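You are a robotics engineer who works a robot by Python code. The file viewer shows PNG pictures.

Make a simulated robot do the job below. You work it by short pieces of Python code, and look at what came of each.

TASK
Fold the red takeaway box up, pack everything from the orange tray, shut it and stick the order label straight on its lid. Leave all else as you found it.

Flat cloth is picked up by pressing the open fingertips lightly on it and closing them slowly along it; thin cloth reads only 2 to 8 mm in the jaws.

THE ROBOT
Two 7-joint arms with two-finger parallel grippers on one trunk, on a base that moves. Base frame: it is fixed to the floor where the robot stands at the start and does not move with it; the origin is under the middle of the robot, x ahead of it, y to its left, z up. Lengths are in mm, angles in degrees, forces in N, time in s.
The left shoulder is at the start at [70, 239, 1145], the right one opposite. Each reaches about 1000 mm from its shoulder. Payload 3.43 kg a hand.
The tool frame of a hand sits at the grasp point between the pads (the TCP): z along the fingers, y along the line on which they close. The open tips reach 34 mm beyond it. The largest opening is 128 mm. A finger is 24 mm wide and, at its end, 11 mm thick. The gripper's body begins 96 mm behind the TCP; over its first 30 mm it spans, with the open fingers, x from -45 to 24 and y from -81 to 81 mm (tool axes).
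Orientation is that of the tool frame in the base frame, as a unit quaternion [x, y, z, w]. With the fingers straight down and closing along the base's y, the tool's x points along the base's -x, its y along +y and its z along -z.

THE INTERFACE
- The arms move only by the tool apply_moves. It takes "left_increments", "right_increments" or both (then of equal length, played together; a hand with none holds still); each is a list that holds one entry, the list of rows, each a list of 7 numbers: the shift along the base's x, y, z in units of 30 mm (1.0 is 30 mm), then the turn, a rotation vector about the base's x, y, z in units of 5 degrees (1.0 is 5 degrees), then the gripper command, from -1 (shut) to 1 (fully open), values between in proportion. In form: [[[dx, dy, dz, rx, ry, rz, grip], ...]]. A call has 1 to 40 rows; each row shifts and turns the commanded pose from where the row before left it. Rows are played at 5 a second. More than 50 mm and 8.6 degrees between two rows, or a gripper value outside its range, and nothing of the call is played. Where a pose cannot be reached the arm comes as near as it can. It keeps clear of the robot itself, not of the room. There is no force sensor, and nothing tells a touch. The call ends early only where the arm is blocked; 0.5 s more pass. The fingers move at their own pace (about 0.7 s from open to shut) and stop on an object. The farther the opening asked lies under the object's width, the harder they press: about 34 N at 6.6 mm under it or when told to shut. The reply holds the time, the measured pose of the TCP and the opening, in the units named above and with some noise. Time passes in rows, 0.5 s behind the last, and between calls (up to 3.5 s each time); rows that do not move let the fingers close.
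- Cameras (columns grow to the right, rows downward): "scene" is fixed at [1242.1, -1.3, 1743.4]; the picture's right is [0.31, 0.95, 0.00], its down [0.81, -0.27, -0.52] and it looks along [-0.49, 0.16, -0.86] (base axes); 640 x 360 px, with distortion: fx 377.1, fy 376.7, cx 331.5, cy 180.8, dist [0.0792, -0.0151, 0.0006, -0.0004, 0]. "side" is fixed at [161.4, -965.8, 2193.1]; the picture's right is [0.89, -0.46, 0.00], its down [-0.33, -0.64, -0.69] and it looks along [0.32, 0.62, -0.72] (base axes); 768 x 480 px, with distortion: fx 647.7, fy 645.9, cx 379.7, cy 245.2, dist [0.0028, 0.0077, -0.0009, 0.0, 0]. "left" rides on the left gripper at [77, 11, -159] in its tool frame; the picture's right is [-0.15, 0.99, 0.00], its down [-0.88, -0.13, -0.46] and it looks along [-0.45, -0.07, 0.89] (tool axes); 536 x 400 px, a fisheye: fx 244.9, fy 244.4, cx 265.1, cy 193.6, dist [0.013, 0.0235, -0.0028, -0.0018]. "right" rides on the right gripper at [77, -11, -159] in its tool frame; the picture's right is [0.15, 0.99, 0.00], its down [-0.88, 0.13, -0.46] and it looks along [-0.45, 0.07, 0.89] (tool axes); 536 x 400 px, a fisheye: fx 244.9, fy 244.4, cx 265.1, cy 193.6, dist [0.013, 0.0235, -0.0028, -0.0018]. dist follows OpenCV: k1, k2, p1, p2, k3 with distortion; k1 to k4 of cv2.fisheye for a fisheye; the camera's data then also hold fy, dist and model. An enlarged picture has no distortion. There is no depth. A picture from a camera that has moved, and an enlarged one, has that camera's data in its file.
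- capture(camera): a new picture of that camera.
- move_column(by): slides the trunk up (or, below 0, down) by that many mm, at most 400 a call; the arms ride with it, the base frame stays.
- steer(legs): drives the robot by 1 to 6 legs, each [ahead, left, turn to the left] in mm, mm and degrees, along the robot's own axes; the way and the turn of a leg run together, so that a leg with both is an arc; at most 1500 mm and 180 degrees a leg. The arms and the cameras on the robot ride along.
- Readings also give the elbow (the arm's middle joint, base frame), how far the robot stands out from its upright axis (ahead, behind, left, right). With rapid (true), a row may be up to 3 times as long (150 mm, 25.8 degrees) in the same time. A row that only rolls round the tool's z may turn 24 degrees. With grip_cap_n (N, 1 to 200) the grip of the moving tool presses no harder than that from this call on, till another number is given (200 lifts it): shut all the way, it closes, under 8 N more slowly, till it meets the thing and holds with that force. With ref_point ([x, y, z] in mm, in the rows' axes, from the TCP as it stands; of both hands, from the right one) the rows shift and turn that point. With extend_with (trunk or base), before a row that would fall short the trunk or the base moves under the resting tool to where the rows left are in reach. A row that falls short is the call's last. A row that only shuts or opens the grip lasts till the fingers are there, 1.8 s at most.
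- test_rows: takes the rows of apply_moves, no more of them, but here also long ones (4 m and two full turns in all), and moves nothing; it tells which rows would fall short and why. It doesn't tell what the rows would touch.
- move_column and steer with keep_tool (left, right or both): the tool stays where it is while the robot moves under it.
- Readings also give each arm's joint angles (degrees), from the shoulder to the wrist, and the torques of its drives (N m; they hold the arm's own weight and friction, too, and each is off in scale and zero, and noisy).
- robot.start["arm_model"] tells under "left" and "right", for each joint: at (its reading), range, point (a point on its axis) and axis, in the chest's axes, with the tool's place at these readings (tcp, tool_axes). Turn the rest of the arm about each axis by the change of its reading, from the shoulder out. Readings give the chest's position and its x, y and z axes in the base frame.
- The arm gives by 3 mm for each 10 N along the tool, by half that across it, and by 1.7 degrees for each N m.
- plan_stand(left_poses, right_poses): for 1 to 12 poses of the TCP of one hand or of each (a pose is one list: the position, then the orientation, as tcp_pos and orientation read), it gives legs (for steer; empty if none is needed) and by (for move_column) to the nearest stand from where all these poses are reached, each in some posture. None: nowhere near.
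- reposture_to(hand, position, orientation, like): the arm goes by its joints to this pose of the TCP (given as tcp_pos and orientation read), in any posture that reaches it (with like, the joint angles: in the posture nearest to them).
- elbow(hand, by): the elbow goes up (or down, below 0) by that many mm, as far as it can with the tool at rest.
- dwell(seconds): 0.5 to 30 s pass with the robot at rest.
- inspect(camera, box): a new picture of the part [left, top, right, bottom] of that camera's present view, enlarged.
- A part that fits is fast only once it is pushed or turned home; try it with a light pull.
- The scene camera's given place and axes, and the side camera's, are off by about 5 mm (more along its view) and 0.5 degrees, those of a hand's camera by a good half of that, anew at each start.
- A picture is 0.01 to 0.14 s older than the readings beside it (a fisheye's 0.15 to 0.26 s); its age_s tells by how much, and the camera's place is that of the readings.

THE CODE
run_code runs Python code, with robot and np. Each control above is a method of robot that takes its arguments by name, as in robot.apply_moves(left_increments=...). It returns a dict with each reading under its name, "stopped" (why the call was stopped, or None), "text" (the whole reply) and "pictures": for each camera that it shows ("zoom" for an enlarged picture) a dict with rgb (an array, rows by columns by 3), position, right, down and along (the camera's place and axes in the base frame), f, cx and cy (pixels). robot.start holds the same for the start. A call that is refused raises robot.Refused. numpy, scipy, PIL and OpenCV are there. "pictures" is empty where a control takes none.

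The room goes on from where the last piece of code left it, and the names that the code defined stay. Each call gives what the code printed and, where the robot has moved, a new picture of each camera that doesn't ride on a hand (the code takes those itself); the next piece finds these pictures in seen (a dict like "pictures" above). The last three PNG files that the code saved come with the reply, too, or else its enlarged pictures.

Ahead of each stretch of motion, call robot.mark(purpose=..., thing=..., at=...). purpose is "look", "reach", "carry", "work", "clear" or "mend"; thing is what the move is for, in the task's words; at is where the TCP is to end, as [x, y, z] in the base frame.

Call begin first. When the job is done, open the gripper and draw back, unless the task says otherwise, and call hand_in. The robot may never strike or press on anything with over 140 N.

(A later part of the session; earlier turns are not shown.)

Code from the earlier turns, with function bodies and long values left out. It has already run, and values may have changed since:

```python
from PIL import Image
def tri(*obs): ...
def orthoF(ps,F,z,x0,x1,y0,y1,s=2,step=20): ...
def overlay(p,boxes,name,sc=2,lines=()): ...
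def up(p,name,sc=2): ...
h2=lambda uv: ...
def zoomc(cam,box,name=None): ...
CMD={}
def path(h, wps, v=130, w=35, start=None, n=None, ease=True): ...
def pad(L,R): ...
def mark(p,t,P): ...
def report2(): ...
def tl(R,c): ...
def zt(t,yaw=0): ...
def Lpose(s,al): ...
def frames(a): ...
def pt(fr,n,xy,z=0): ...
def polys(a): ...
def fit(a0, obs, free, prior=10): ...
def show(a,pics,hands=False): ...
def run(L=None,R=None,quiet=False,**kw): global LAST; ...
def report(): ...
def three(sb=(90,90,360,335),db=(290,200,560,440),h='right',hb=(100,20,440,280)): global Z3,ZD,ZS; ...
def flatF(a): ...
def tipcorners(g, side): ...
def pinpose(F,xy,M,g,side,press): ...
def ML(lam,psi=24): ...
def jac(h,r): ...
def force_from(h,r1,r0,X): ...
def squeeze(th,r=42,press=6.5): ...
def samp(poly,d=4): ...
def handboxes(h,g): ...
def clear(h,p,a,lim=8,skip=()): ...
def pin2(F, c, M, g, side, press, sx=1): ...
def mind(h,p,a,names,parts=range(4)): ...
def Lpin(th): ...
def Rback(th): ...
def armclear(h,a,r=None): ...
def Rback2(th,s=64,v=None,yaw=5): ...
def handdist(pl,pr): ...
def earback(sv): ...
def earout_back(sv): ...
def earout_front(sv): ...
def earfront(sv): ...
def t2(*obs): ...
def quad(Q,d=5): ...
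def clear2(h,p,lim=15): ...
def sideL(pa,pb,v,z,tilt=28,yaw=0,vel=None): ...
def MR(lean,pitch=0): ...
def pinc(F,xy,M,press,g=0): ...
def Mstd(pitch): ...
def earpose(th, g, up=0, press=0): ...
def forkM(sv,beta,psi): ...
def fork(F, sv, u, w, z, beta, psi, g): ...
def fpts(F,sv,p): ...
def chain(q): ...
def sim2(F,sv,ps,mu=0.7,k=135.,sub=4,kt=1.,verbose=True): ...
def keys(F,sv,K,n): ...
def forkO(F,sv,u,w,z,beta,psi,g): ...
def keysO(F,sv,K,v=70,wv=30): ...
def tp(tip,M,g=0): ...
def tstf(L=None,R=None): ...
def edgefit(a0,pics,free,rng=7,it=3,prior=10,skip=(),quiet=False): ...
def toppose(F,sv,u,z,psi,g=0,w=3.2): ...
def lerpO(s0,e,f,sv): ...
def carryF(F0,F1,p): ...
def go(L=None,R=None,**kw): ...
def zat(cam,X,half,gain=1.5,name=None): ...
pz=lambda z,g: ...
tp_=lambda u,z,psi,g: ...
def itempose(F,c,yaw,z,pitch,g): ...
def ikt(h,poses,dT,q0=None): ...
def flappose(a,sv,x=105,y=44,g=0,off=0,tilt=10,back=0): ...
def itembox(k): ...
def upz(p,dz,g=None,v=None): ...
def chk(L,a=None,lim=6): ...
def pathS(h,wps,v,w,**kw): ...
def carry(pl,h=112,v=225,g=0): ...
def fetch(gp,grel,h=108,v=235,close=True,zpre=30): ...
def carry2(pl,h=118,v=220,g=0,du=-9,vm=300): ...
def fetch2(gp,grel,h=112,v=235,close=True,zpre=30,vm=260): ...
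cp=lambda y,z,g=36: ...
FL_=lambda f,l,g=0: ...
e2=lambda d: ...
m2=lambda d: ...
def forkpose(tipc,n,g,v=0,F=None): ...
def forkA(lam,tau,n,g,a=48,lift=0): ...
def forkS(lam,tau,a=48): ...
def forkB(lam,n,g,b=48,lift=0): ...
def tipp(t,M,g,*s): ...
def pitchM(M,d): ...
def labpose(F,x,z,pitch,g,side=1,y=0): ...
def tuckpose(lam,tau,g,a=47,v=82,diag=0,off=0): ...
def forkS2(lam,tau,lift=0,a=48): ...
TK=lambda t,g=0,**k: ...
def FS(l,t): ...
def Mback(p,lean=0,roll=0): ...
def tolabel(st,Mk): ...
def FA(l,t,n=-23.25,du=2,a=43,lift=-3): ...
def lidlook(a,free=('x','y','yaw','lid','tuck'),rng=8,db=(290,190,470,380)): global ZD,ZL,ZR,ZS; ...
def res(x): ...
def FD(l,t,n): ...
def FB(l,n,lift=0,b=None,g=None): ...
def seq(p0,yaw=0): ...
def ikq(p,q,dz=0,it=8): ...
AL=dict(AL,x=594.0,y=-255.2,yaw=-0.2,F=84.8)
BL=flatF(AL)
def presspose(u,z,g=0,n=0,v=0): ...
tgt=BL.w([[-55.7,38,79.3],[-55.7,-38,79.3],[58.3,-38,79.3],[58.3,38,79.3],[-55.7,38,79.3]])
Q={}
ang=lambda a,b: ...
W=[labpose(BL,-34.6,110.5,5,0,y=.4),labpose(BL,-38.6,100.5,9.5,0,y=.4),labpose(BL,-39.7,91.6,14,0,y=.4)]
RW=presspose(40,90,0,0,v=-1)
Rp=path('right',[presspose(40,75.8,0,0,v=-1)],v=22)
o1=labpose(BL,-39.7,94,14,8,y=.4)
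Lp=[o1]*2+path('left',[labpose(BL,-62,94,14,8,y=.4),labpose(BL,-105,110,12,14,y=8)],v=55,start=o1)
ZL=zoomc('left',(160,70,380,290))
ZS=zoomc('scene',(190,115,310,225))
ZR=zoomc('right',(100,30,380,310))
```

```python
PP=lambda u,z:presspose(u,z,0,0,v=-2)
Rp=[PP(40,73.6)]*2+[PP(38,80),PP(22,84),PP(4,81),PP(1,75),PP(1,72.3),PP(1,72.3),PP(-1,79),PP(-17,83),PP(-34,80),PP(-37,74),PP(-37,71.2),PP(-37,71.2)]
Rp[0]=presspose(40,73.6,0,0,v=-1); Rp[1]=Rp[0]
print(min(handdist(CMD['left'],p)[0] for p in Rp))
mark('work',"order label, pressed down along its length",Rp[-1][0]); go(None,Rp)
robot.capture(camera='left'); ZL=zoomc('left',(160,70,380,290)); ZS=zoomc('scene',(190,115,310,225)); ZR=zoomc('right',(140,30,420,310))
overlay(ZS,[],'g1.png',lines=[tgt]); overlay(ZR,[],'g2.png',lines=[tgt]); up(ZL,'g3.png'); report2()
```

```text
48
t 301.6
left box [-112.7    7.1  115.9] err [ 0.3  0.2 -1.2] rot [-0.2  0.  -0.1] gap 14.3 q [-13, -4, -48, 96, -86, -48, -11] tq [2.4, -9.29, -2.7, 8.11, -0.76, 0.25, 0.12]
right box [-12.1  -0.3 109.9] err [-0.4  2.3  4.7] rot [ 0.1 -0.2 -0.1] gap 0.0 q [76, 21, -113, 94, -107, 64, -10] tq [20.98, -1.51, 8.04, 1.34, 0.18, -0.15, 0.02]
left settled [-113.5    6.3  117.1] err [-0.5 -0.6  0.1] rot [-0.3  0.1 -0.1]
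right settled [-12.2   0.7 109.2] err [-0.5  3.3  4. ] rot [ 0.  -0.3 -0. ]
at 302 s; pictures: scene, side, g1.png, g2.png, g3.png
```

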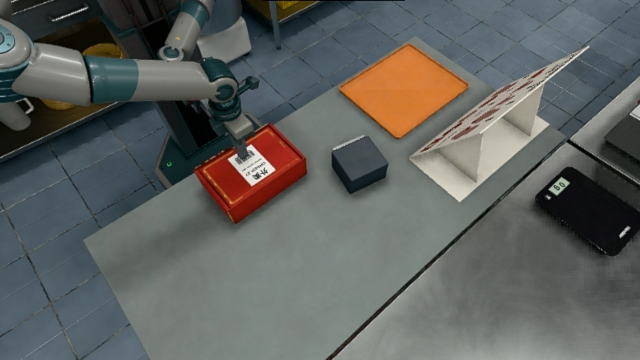

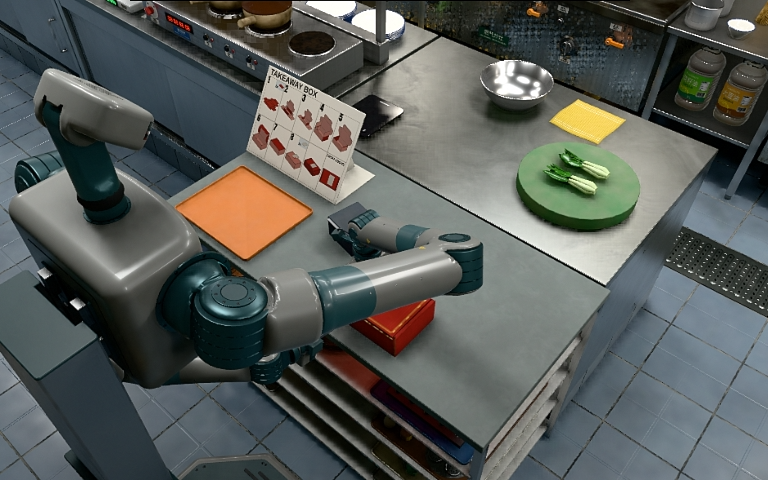

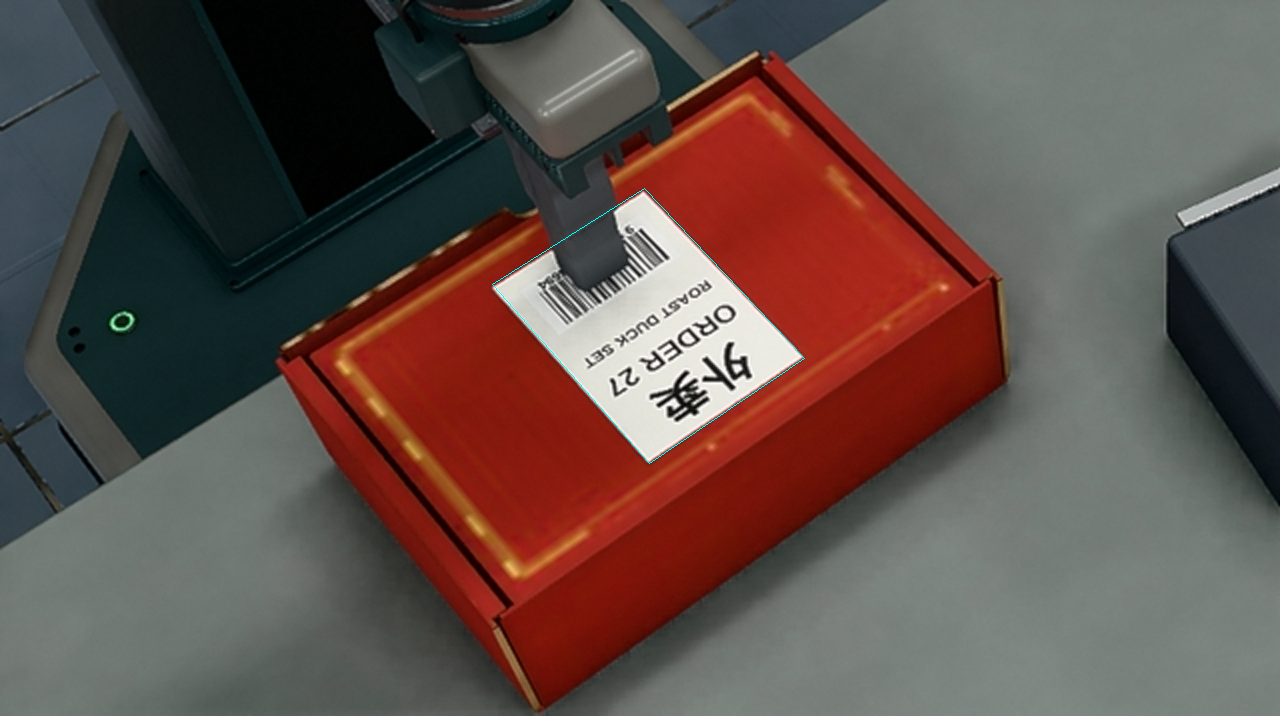

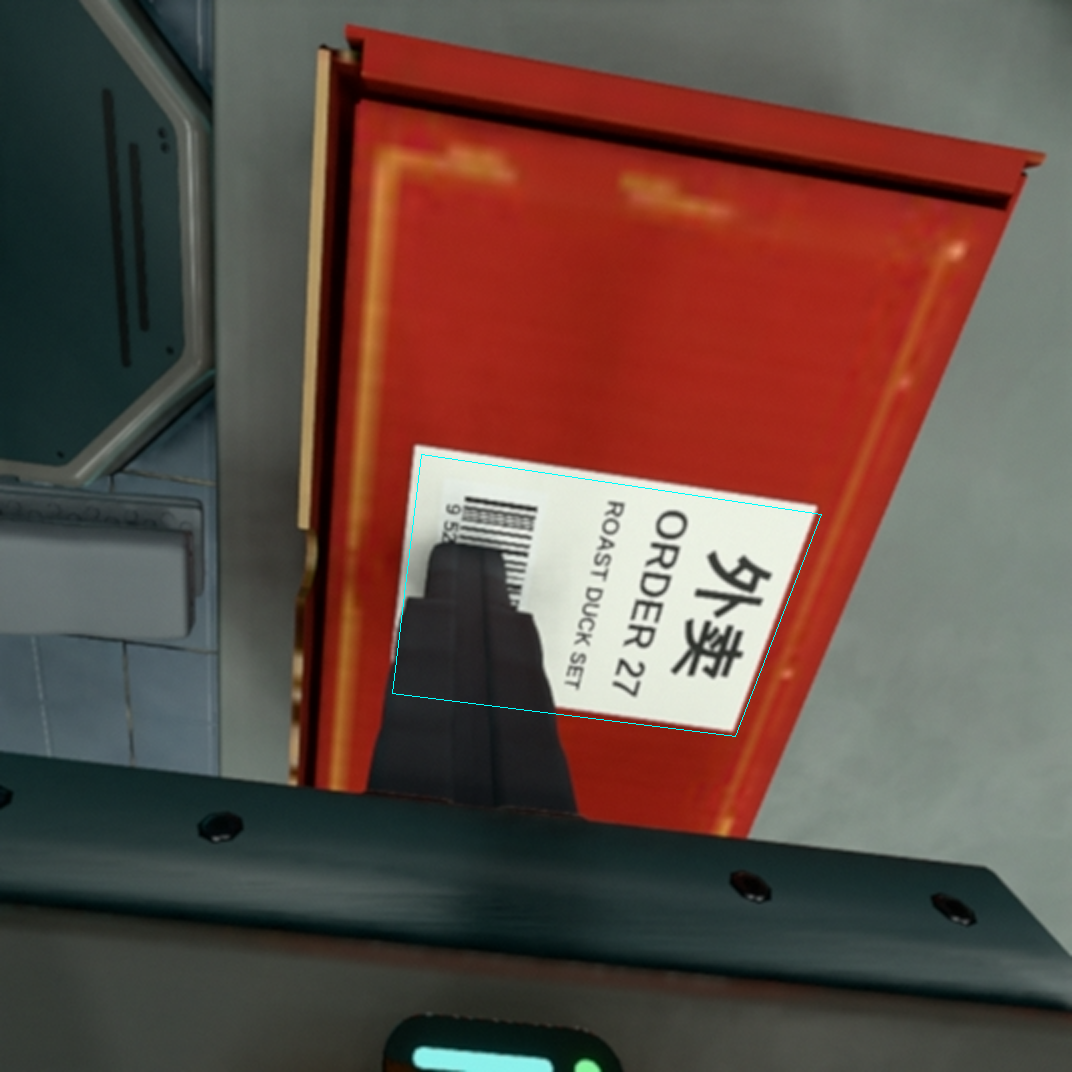

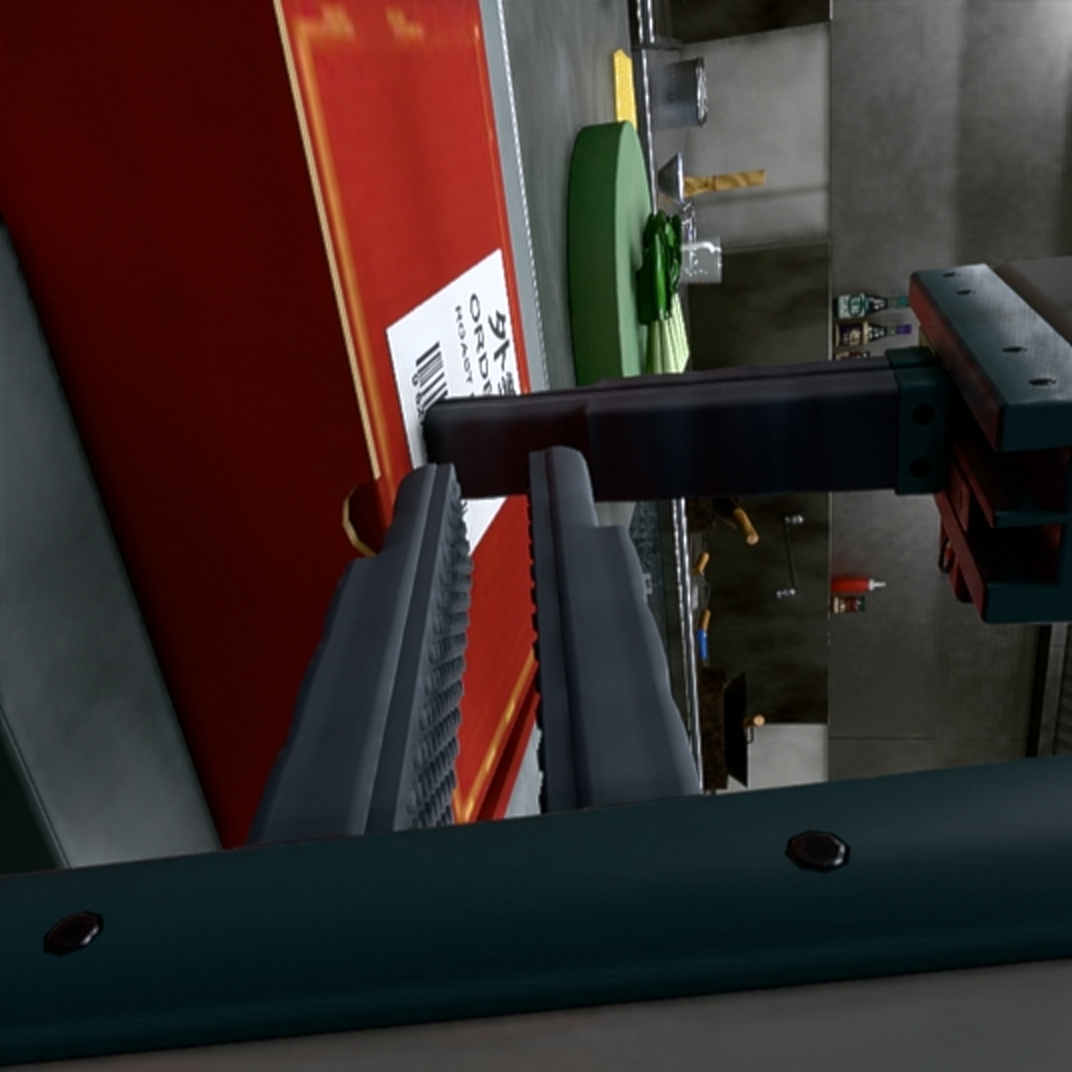

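```python
Rp=pathS('right',[presspose(-37,100,0,0,v=-2)+(70,),presspose(-40,170,50,0,v=-50),presspose(-50,215,90,0,v=-150)],160,30)
Lp=pathS('left',[labpose(BL,-125,125,12,30,y=50),labpose(BL,-140,150,12,90,y=170)],130,30)
print(min(handdist(a_,b_)[0] for a_,b_ in zip(*pad(Lp,Rp)[:2])),[clear('left',p,AL,12) for p in Lp if clear('left',p,AL,12)])
mark('clear',"shut and labelled box",Rp[-1][0]); go(Lp,Rp)
robot.capture(camera='left'); ZL=zoomc('left',(60,100,400,400)); ZS=zoomc('scene',(190,115,310,225)); ZR=zoomc('right',(160,0,380,200))
up(ZS,'g1.png'); up(ZR,'g2.png'); up(ZL,'g3.png')
```

```text
53 []
t 304.0
left box [-148.9  165.7  157.4] err [-0.  -3.   0.3] rot [-0.1 -0.1 -0.2] gap 90.1 q [-22, 14, -41, 120, -72, -45, -18] tq [-0.21, -0.73, -0.96, 8.34, -0.8, 0.34, 0.21]
right box [ -23.4 -148.8  249.7] err [0.6 1.9 0.7] rot [ 0.3 -0.2  0.1] gap 89.9 q [90, 44, -112, 113, -99, 70, -19] tq [23.97, -0.53, 11.61, 0.63, 0.15, 0.25, -0.02]
at 304 s; pictures: scene, side, g1.png, g2.png, g3.png
```

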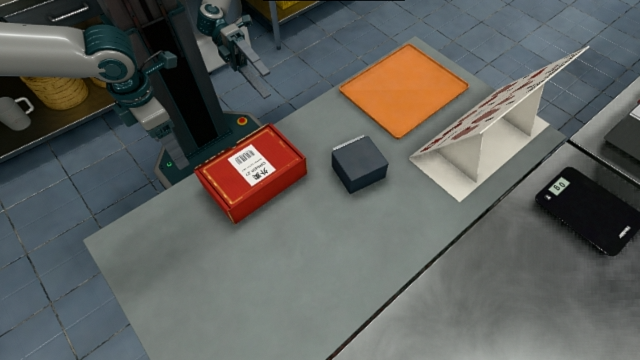

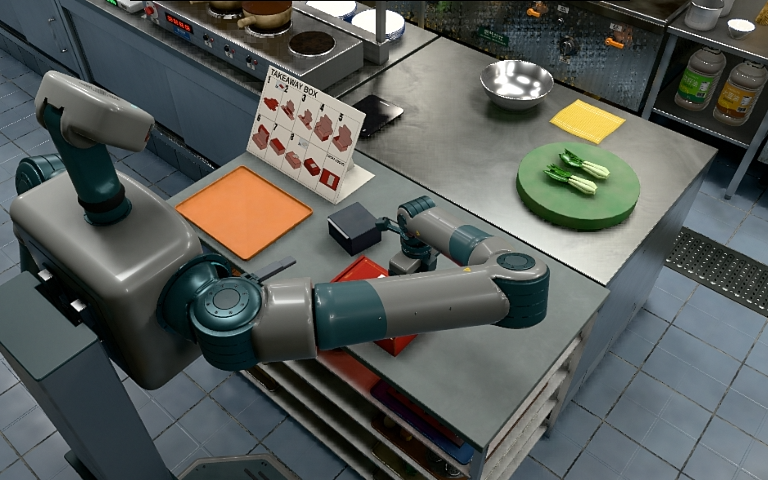

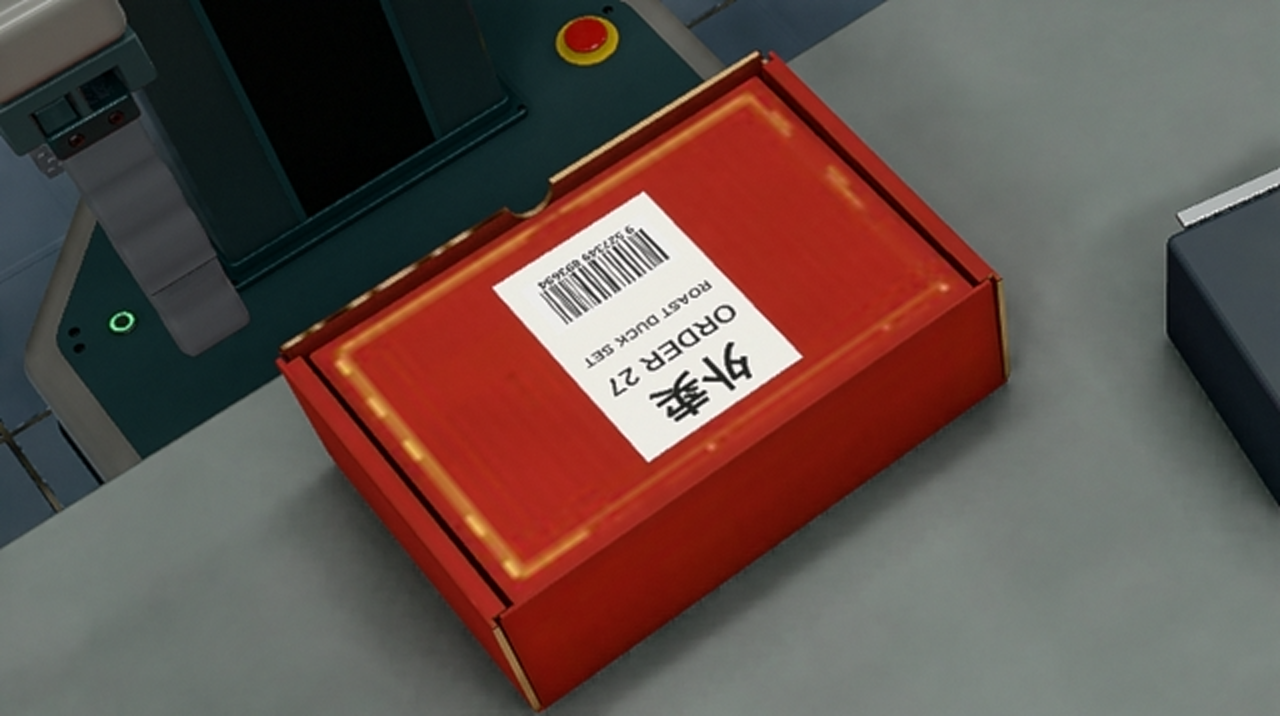

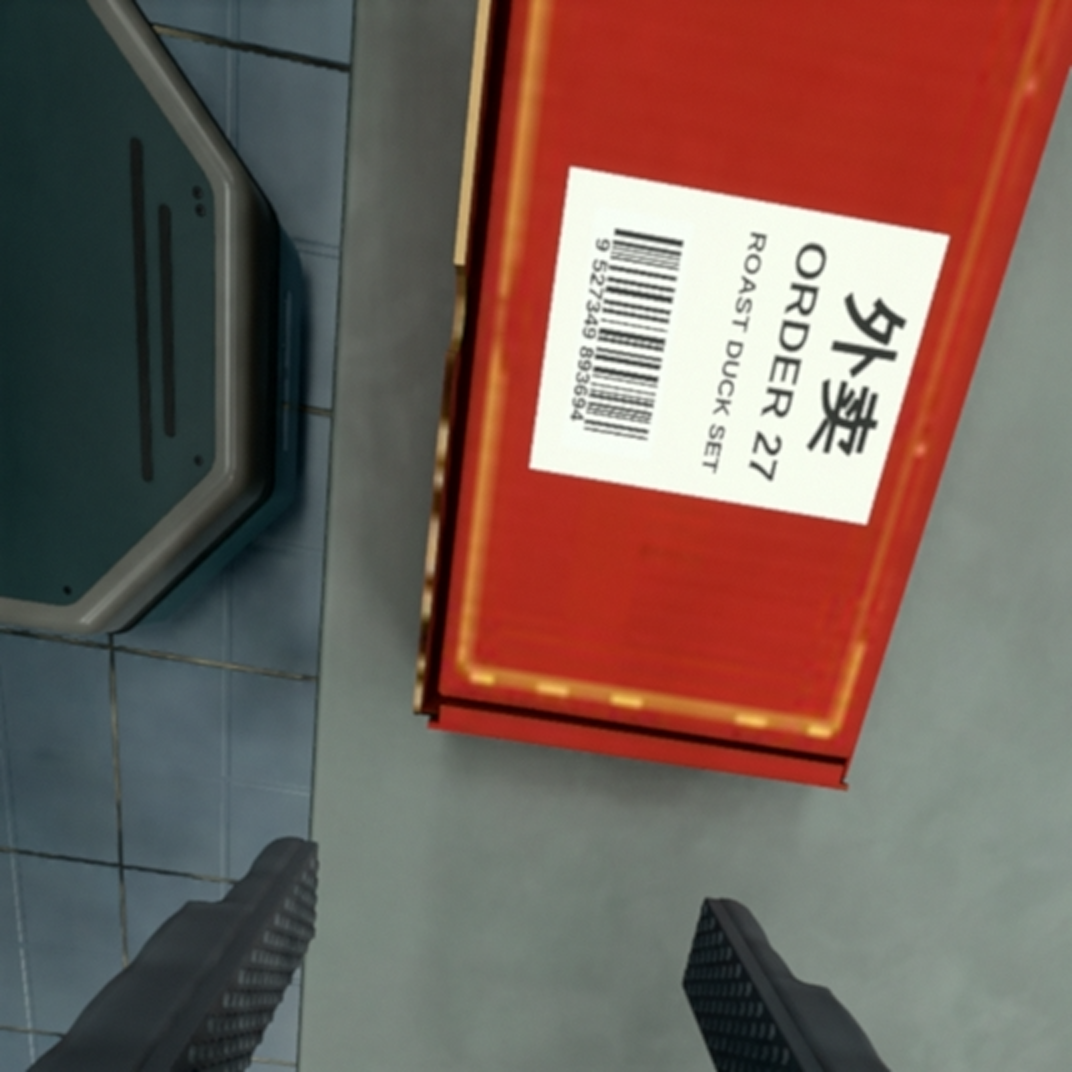

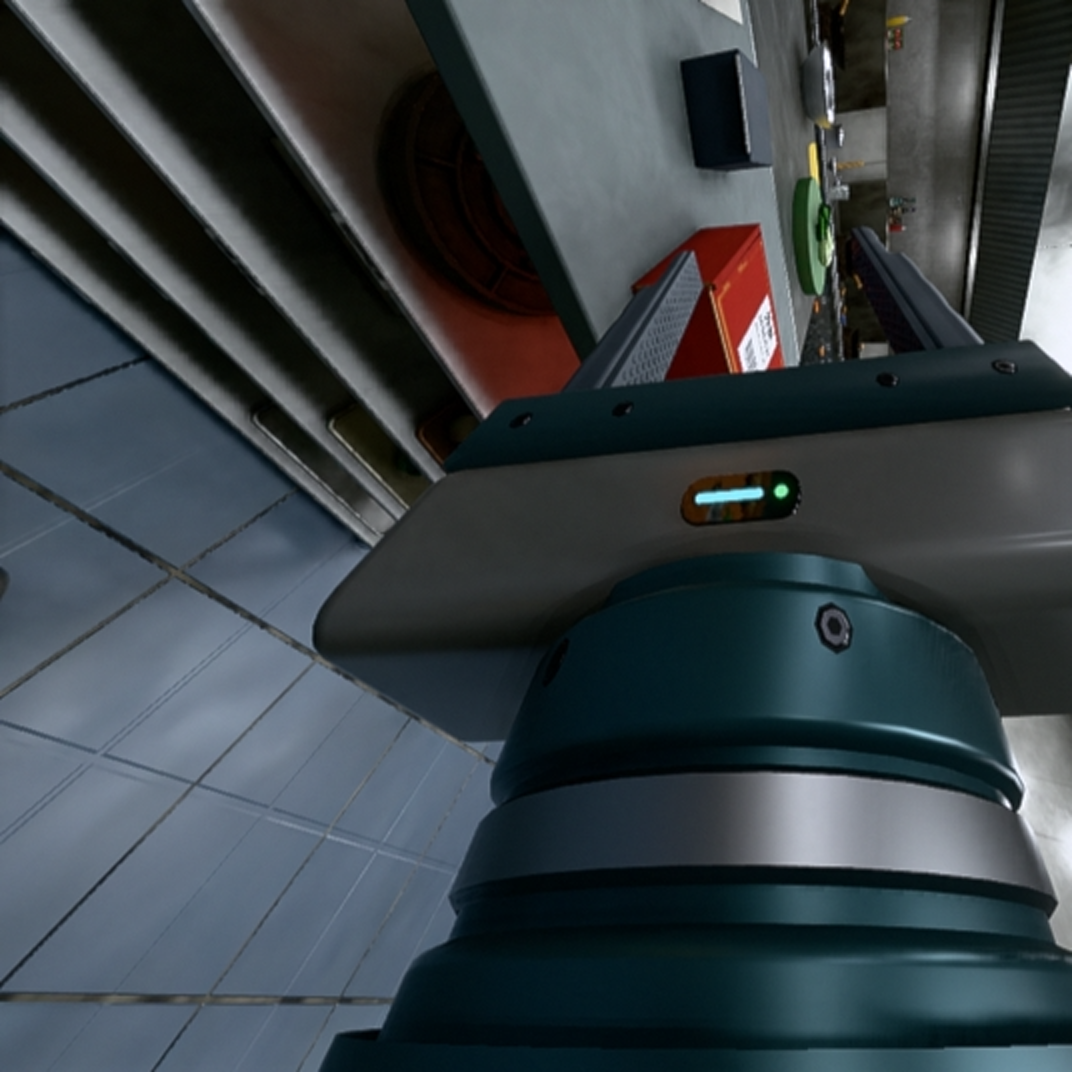

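```python
Q={}
for nm,a_,b_ in[('NL',(644,191),(570,167)),('NR',(493,288),(530,468)),('FL',(803,357),(950,235)),('FR',(649,462),(867,524)),('lidNR',(309,358),(441,696)),('lidFR',(511,606),(851,757))]:
    X,e=tri((ZS,h2(a_)),(ZR,h2(b_))); Q[nm]=BL.l(X); print(nm,np.round(Q[nm],1),np.round(e,1))
print('centre',np.round(np.mean([Q[k] for k in('NL','NR','FL','FR')],0),1),'yaw',ang((Q['NL']+Q['NR'])/2,(Q['FL']+Q['FR'])/2),'lid edge yaw',ang(Q['lidNR'],Q['lidFR']))
Image.fromarray(orthoF([ZS],BL,77.5,-110,110,-150,150,3,0)).save('g1.png')
for i,cam in enumerate(('scene','side')):
    a_=robot.start['pictures'][cam]['rgb']; b_=robot.capture(camera=cam)['pictures'][cam]['rgb']
    Image.fromarray(np.vstack([a_,b_])).resize((int(a_.shape[1]*1.5),a_.shape[0]*3),Image.LANCZOS).save('g%d.png'%(i+2))
```

```text
NL [-56.5  34.6  75.2] [3.4 3.4]
NR [-55.5 -41.8  77.2] [3.4 3.4]
FL [58.  35.  79.1] [3.1 3.1]
FR [ 58.3 -41.3  80.5] [3.3 3.3]
lidNR [ -75.6 -117.2   77.7] [3.2 3.2]
lidFR [  77.  -116.7   81.6] [2.1 2.1]
centre [ 1.1 -3.4 78. ] yaw 0.23015014616977522 lid edge yaw 0.18767684350920807
at 304 s; pictures: g1.png, g2.png, g3.png
```

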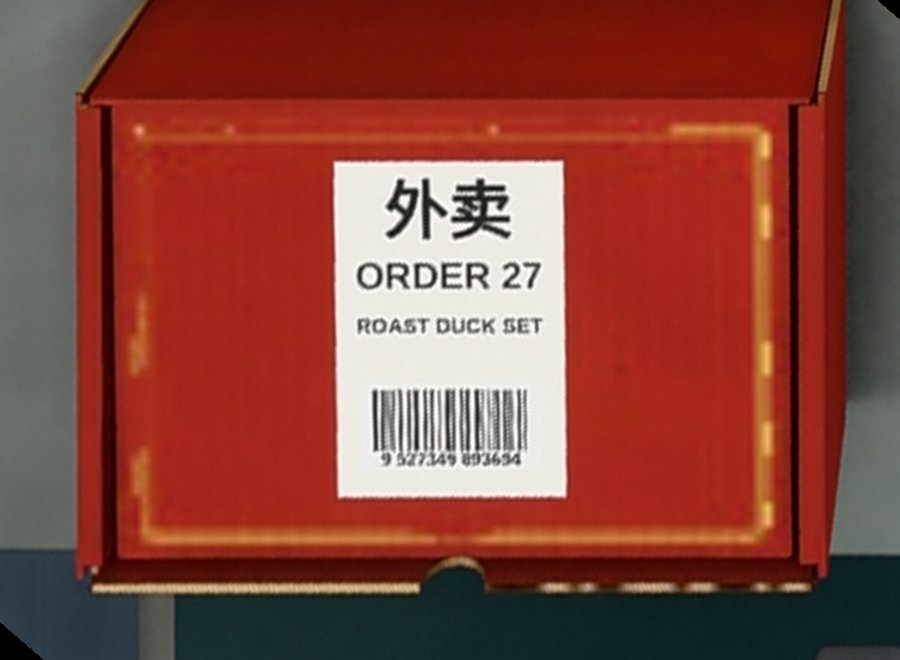

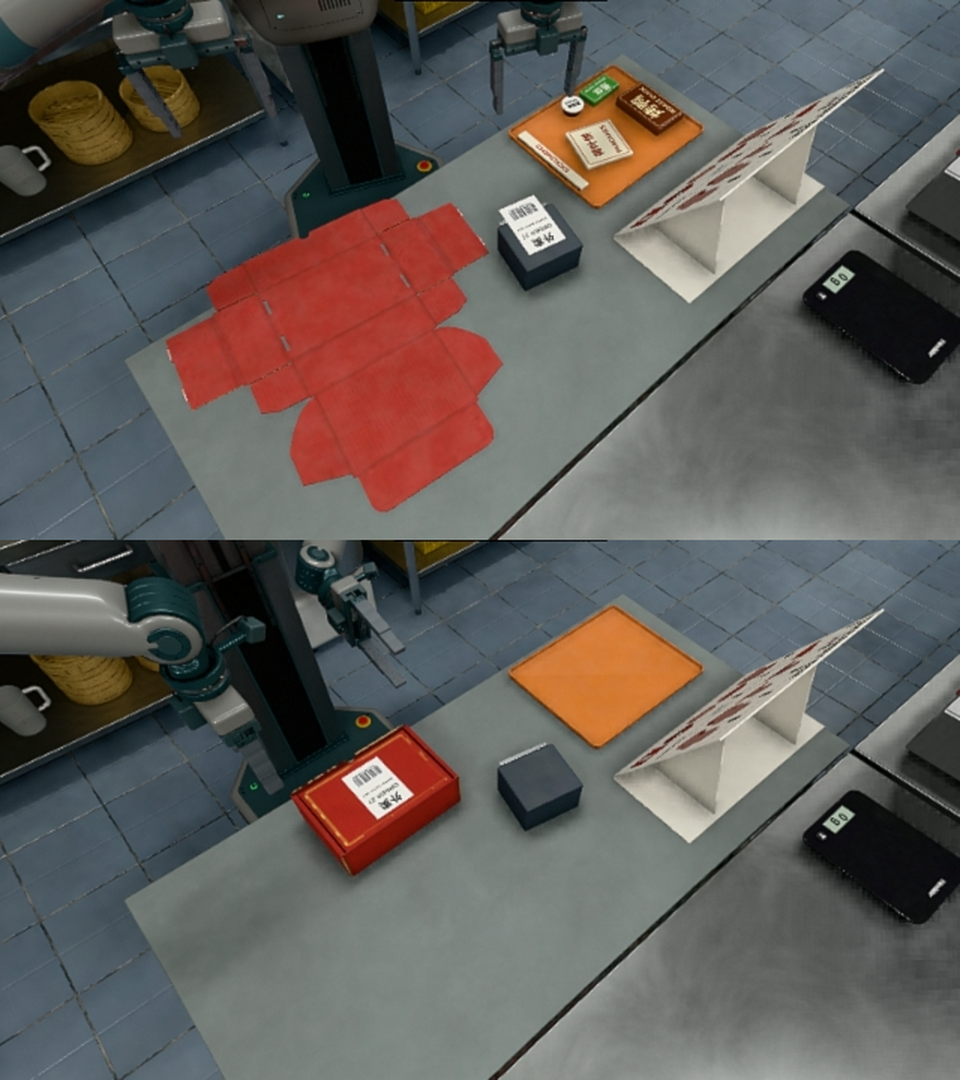

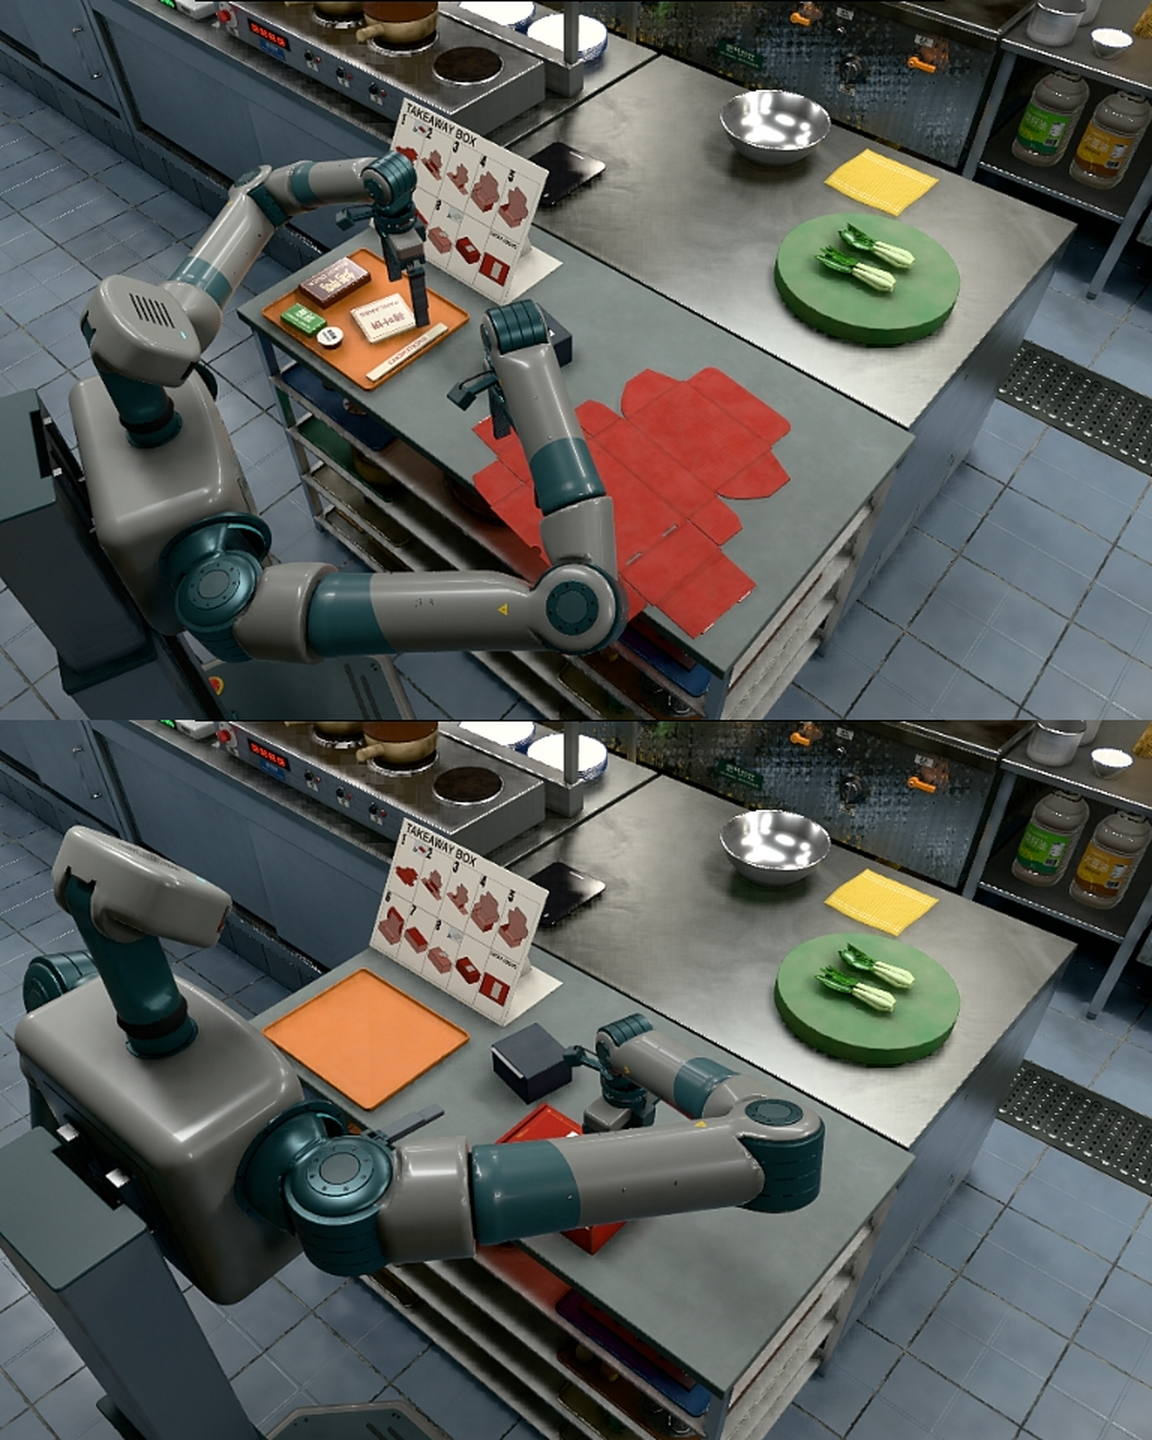

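Request:
hand_in()

```text
Handed in.
```

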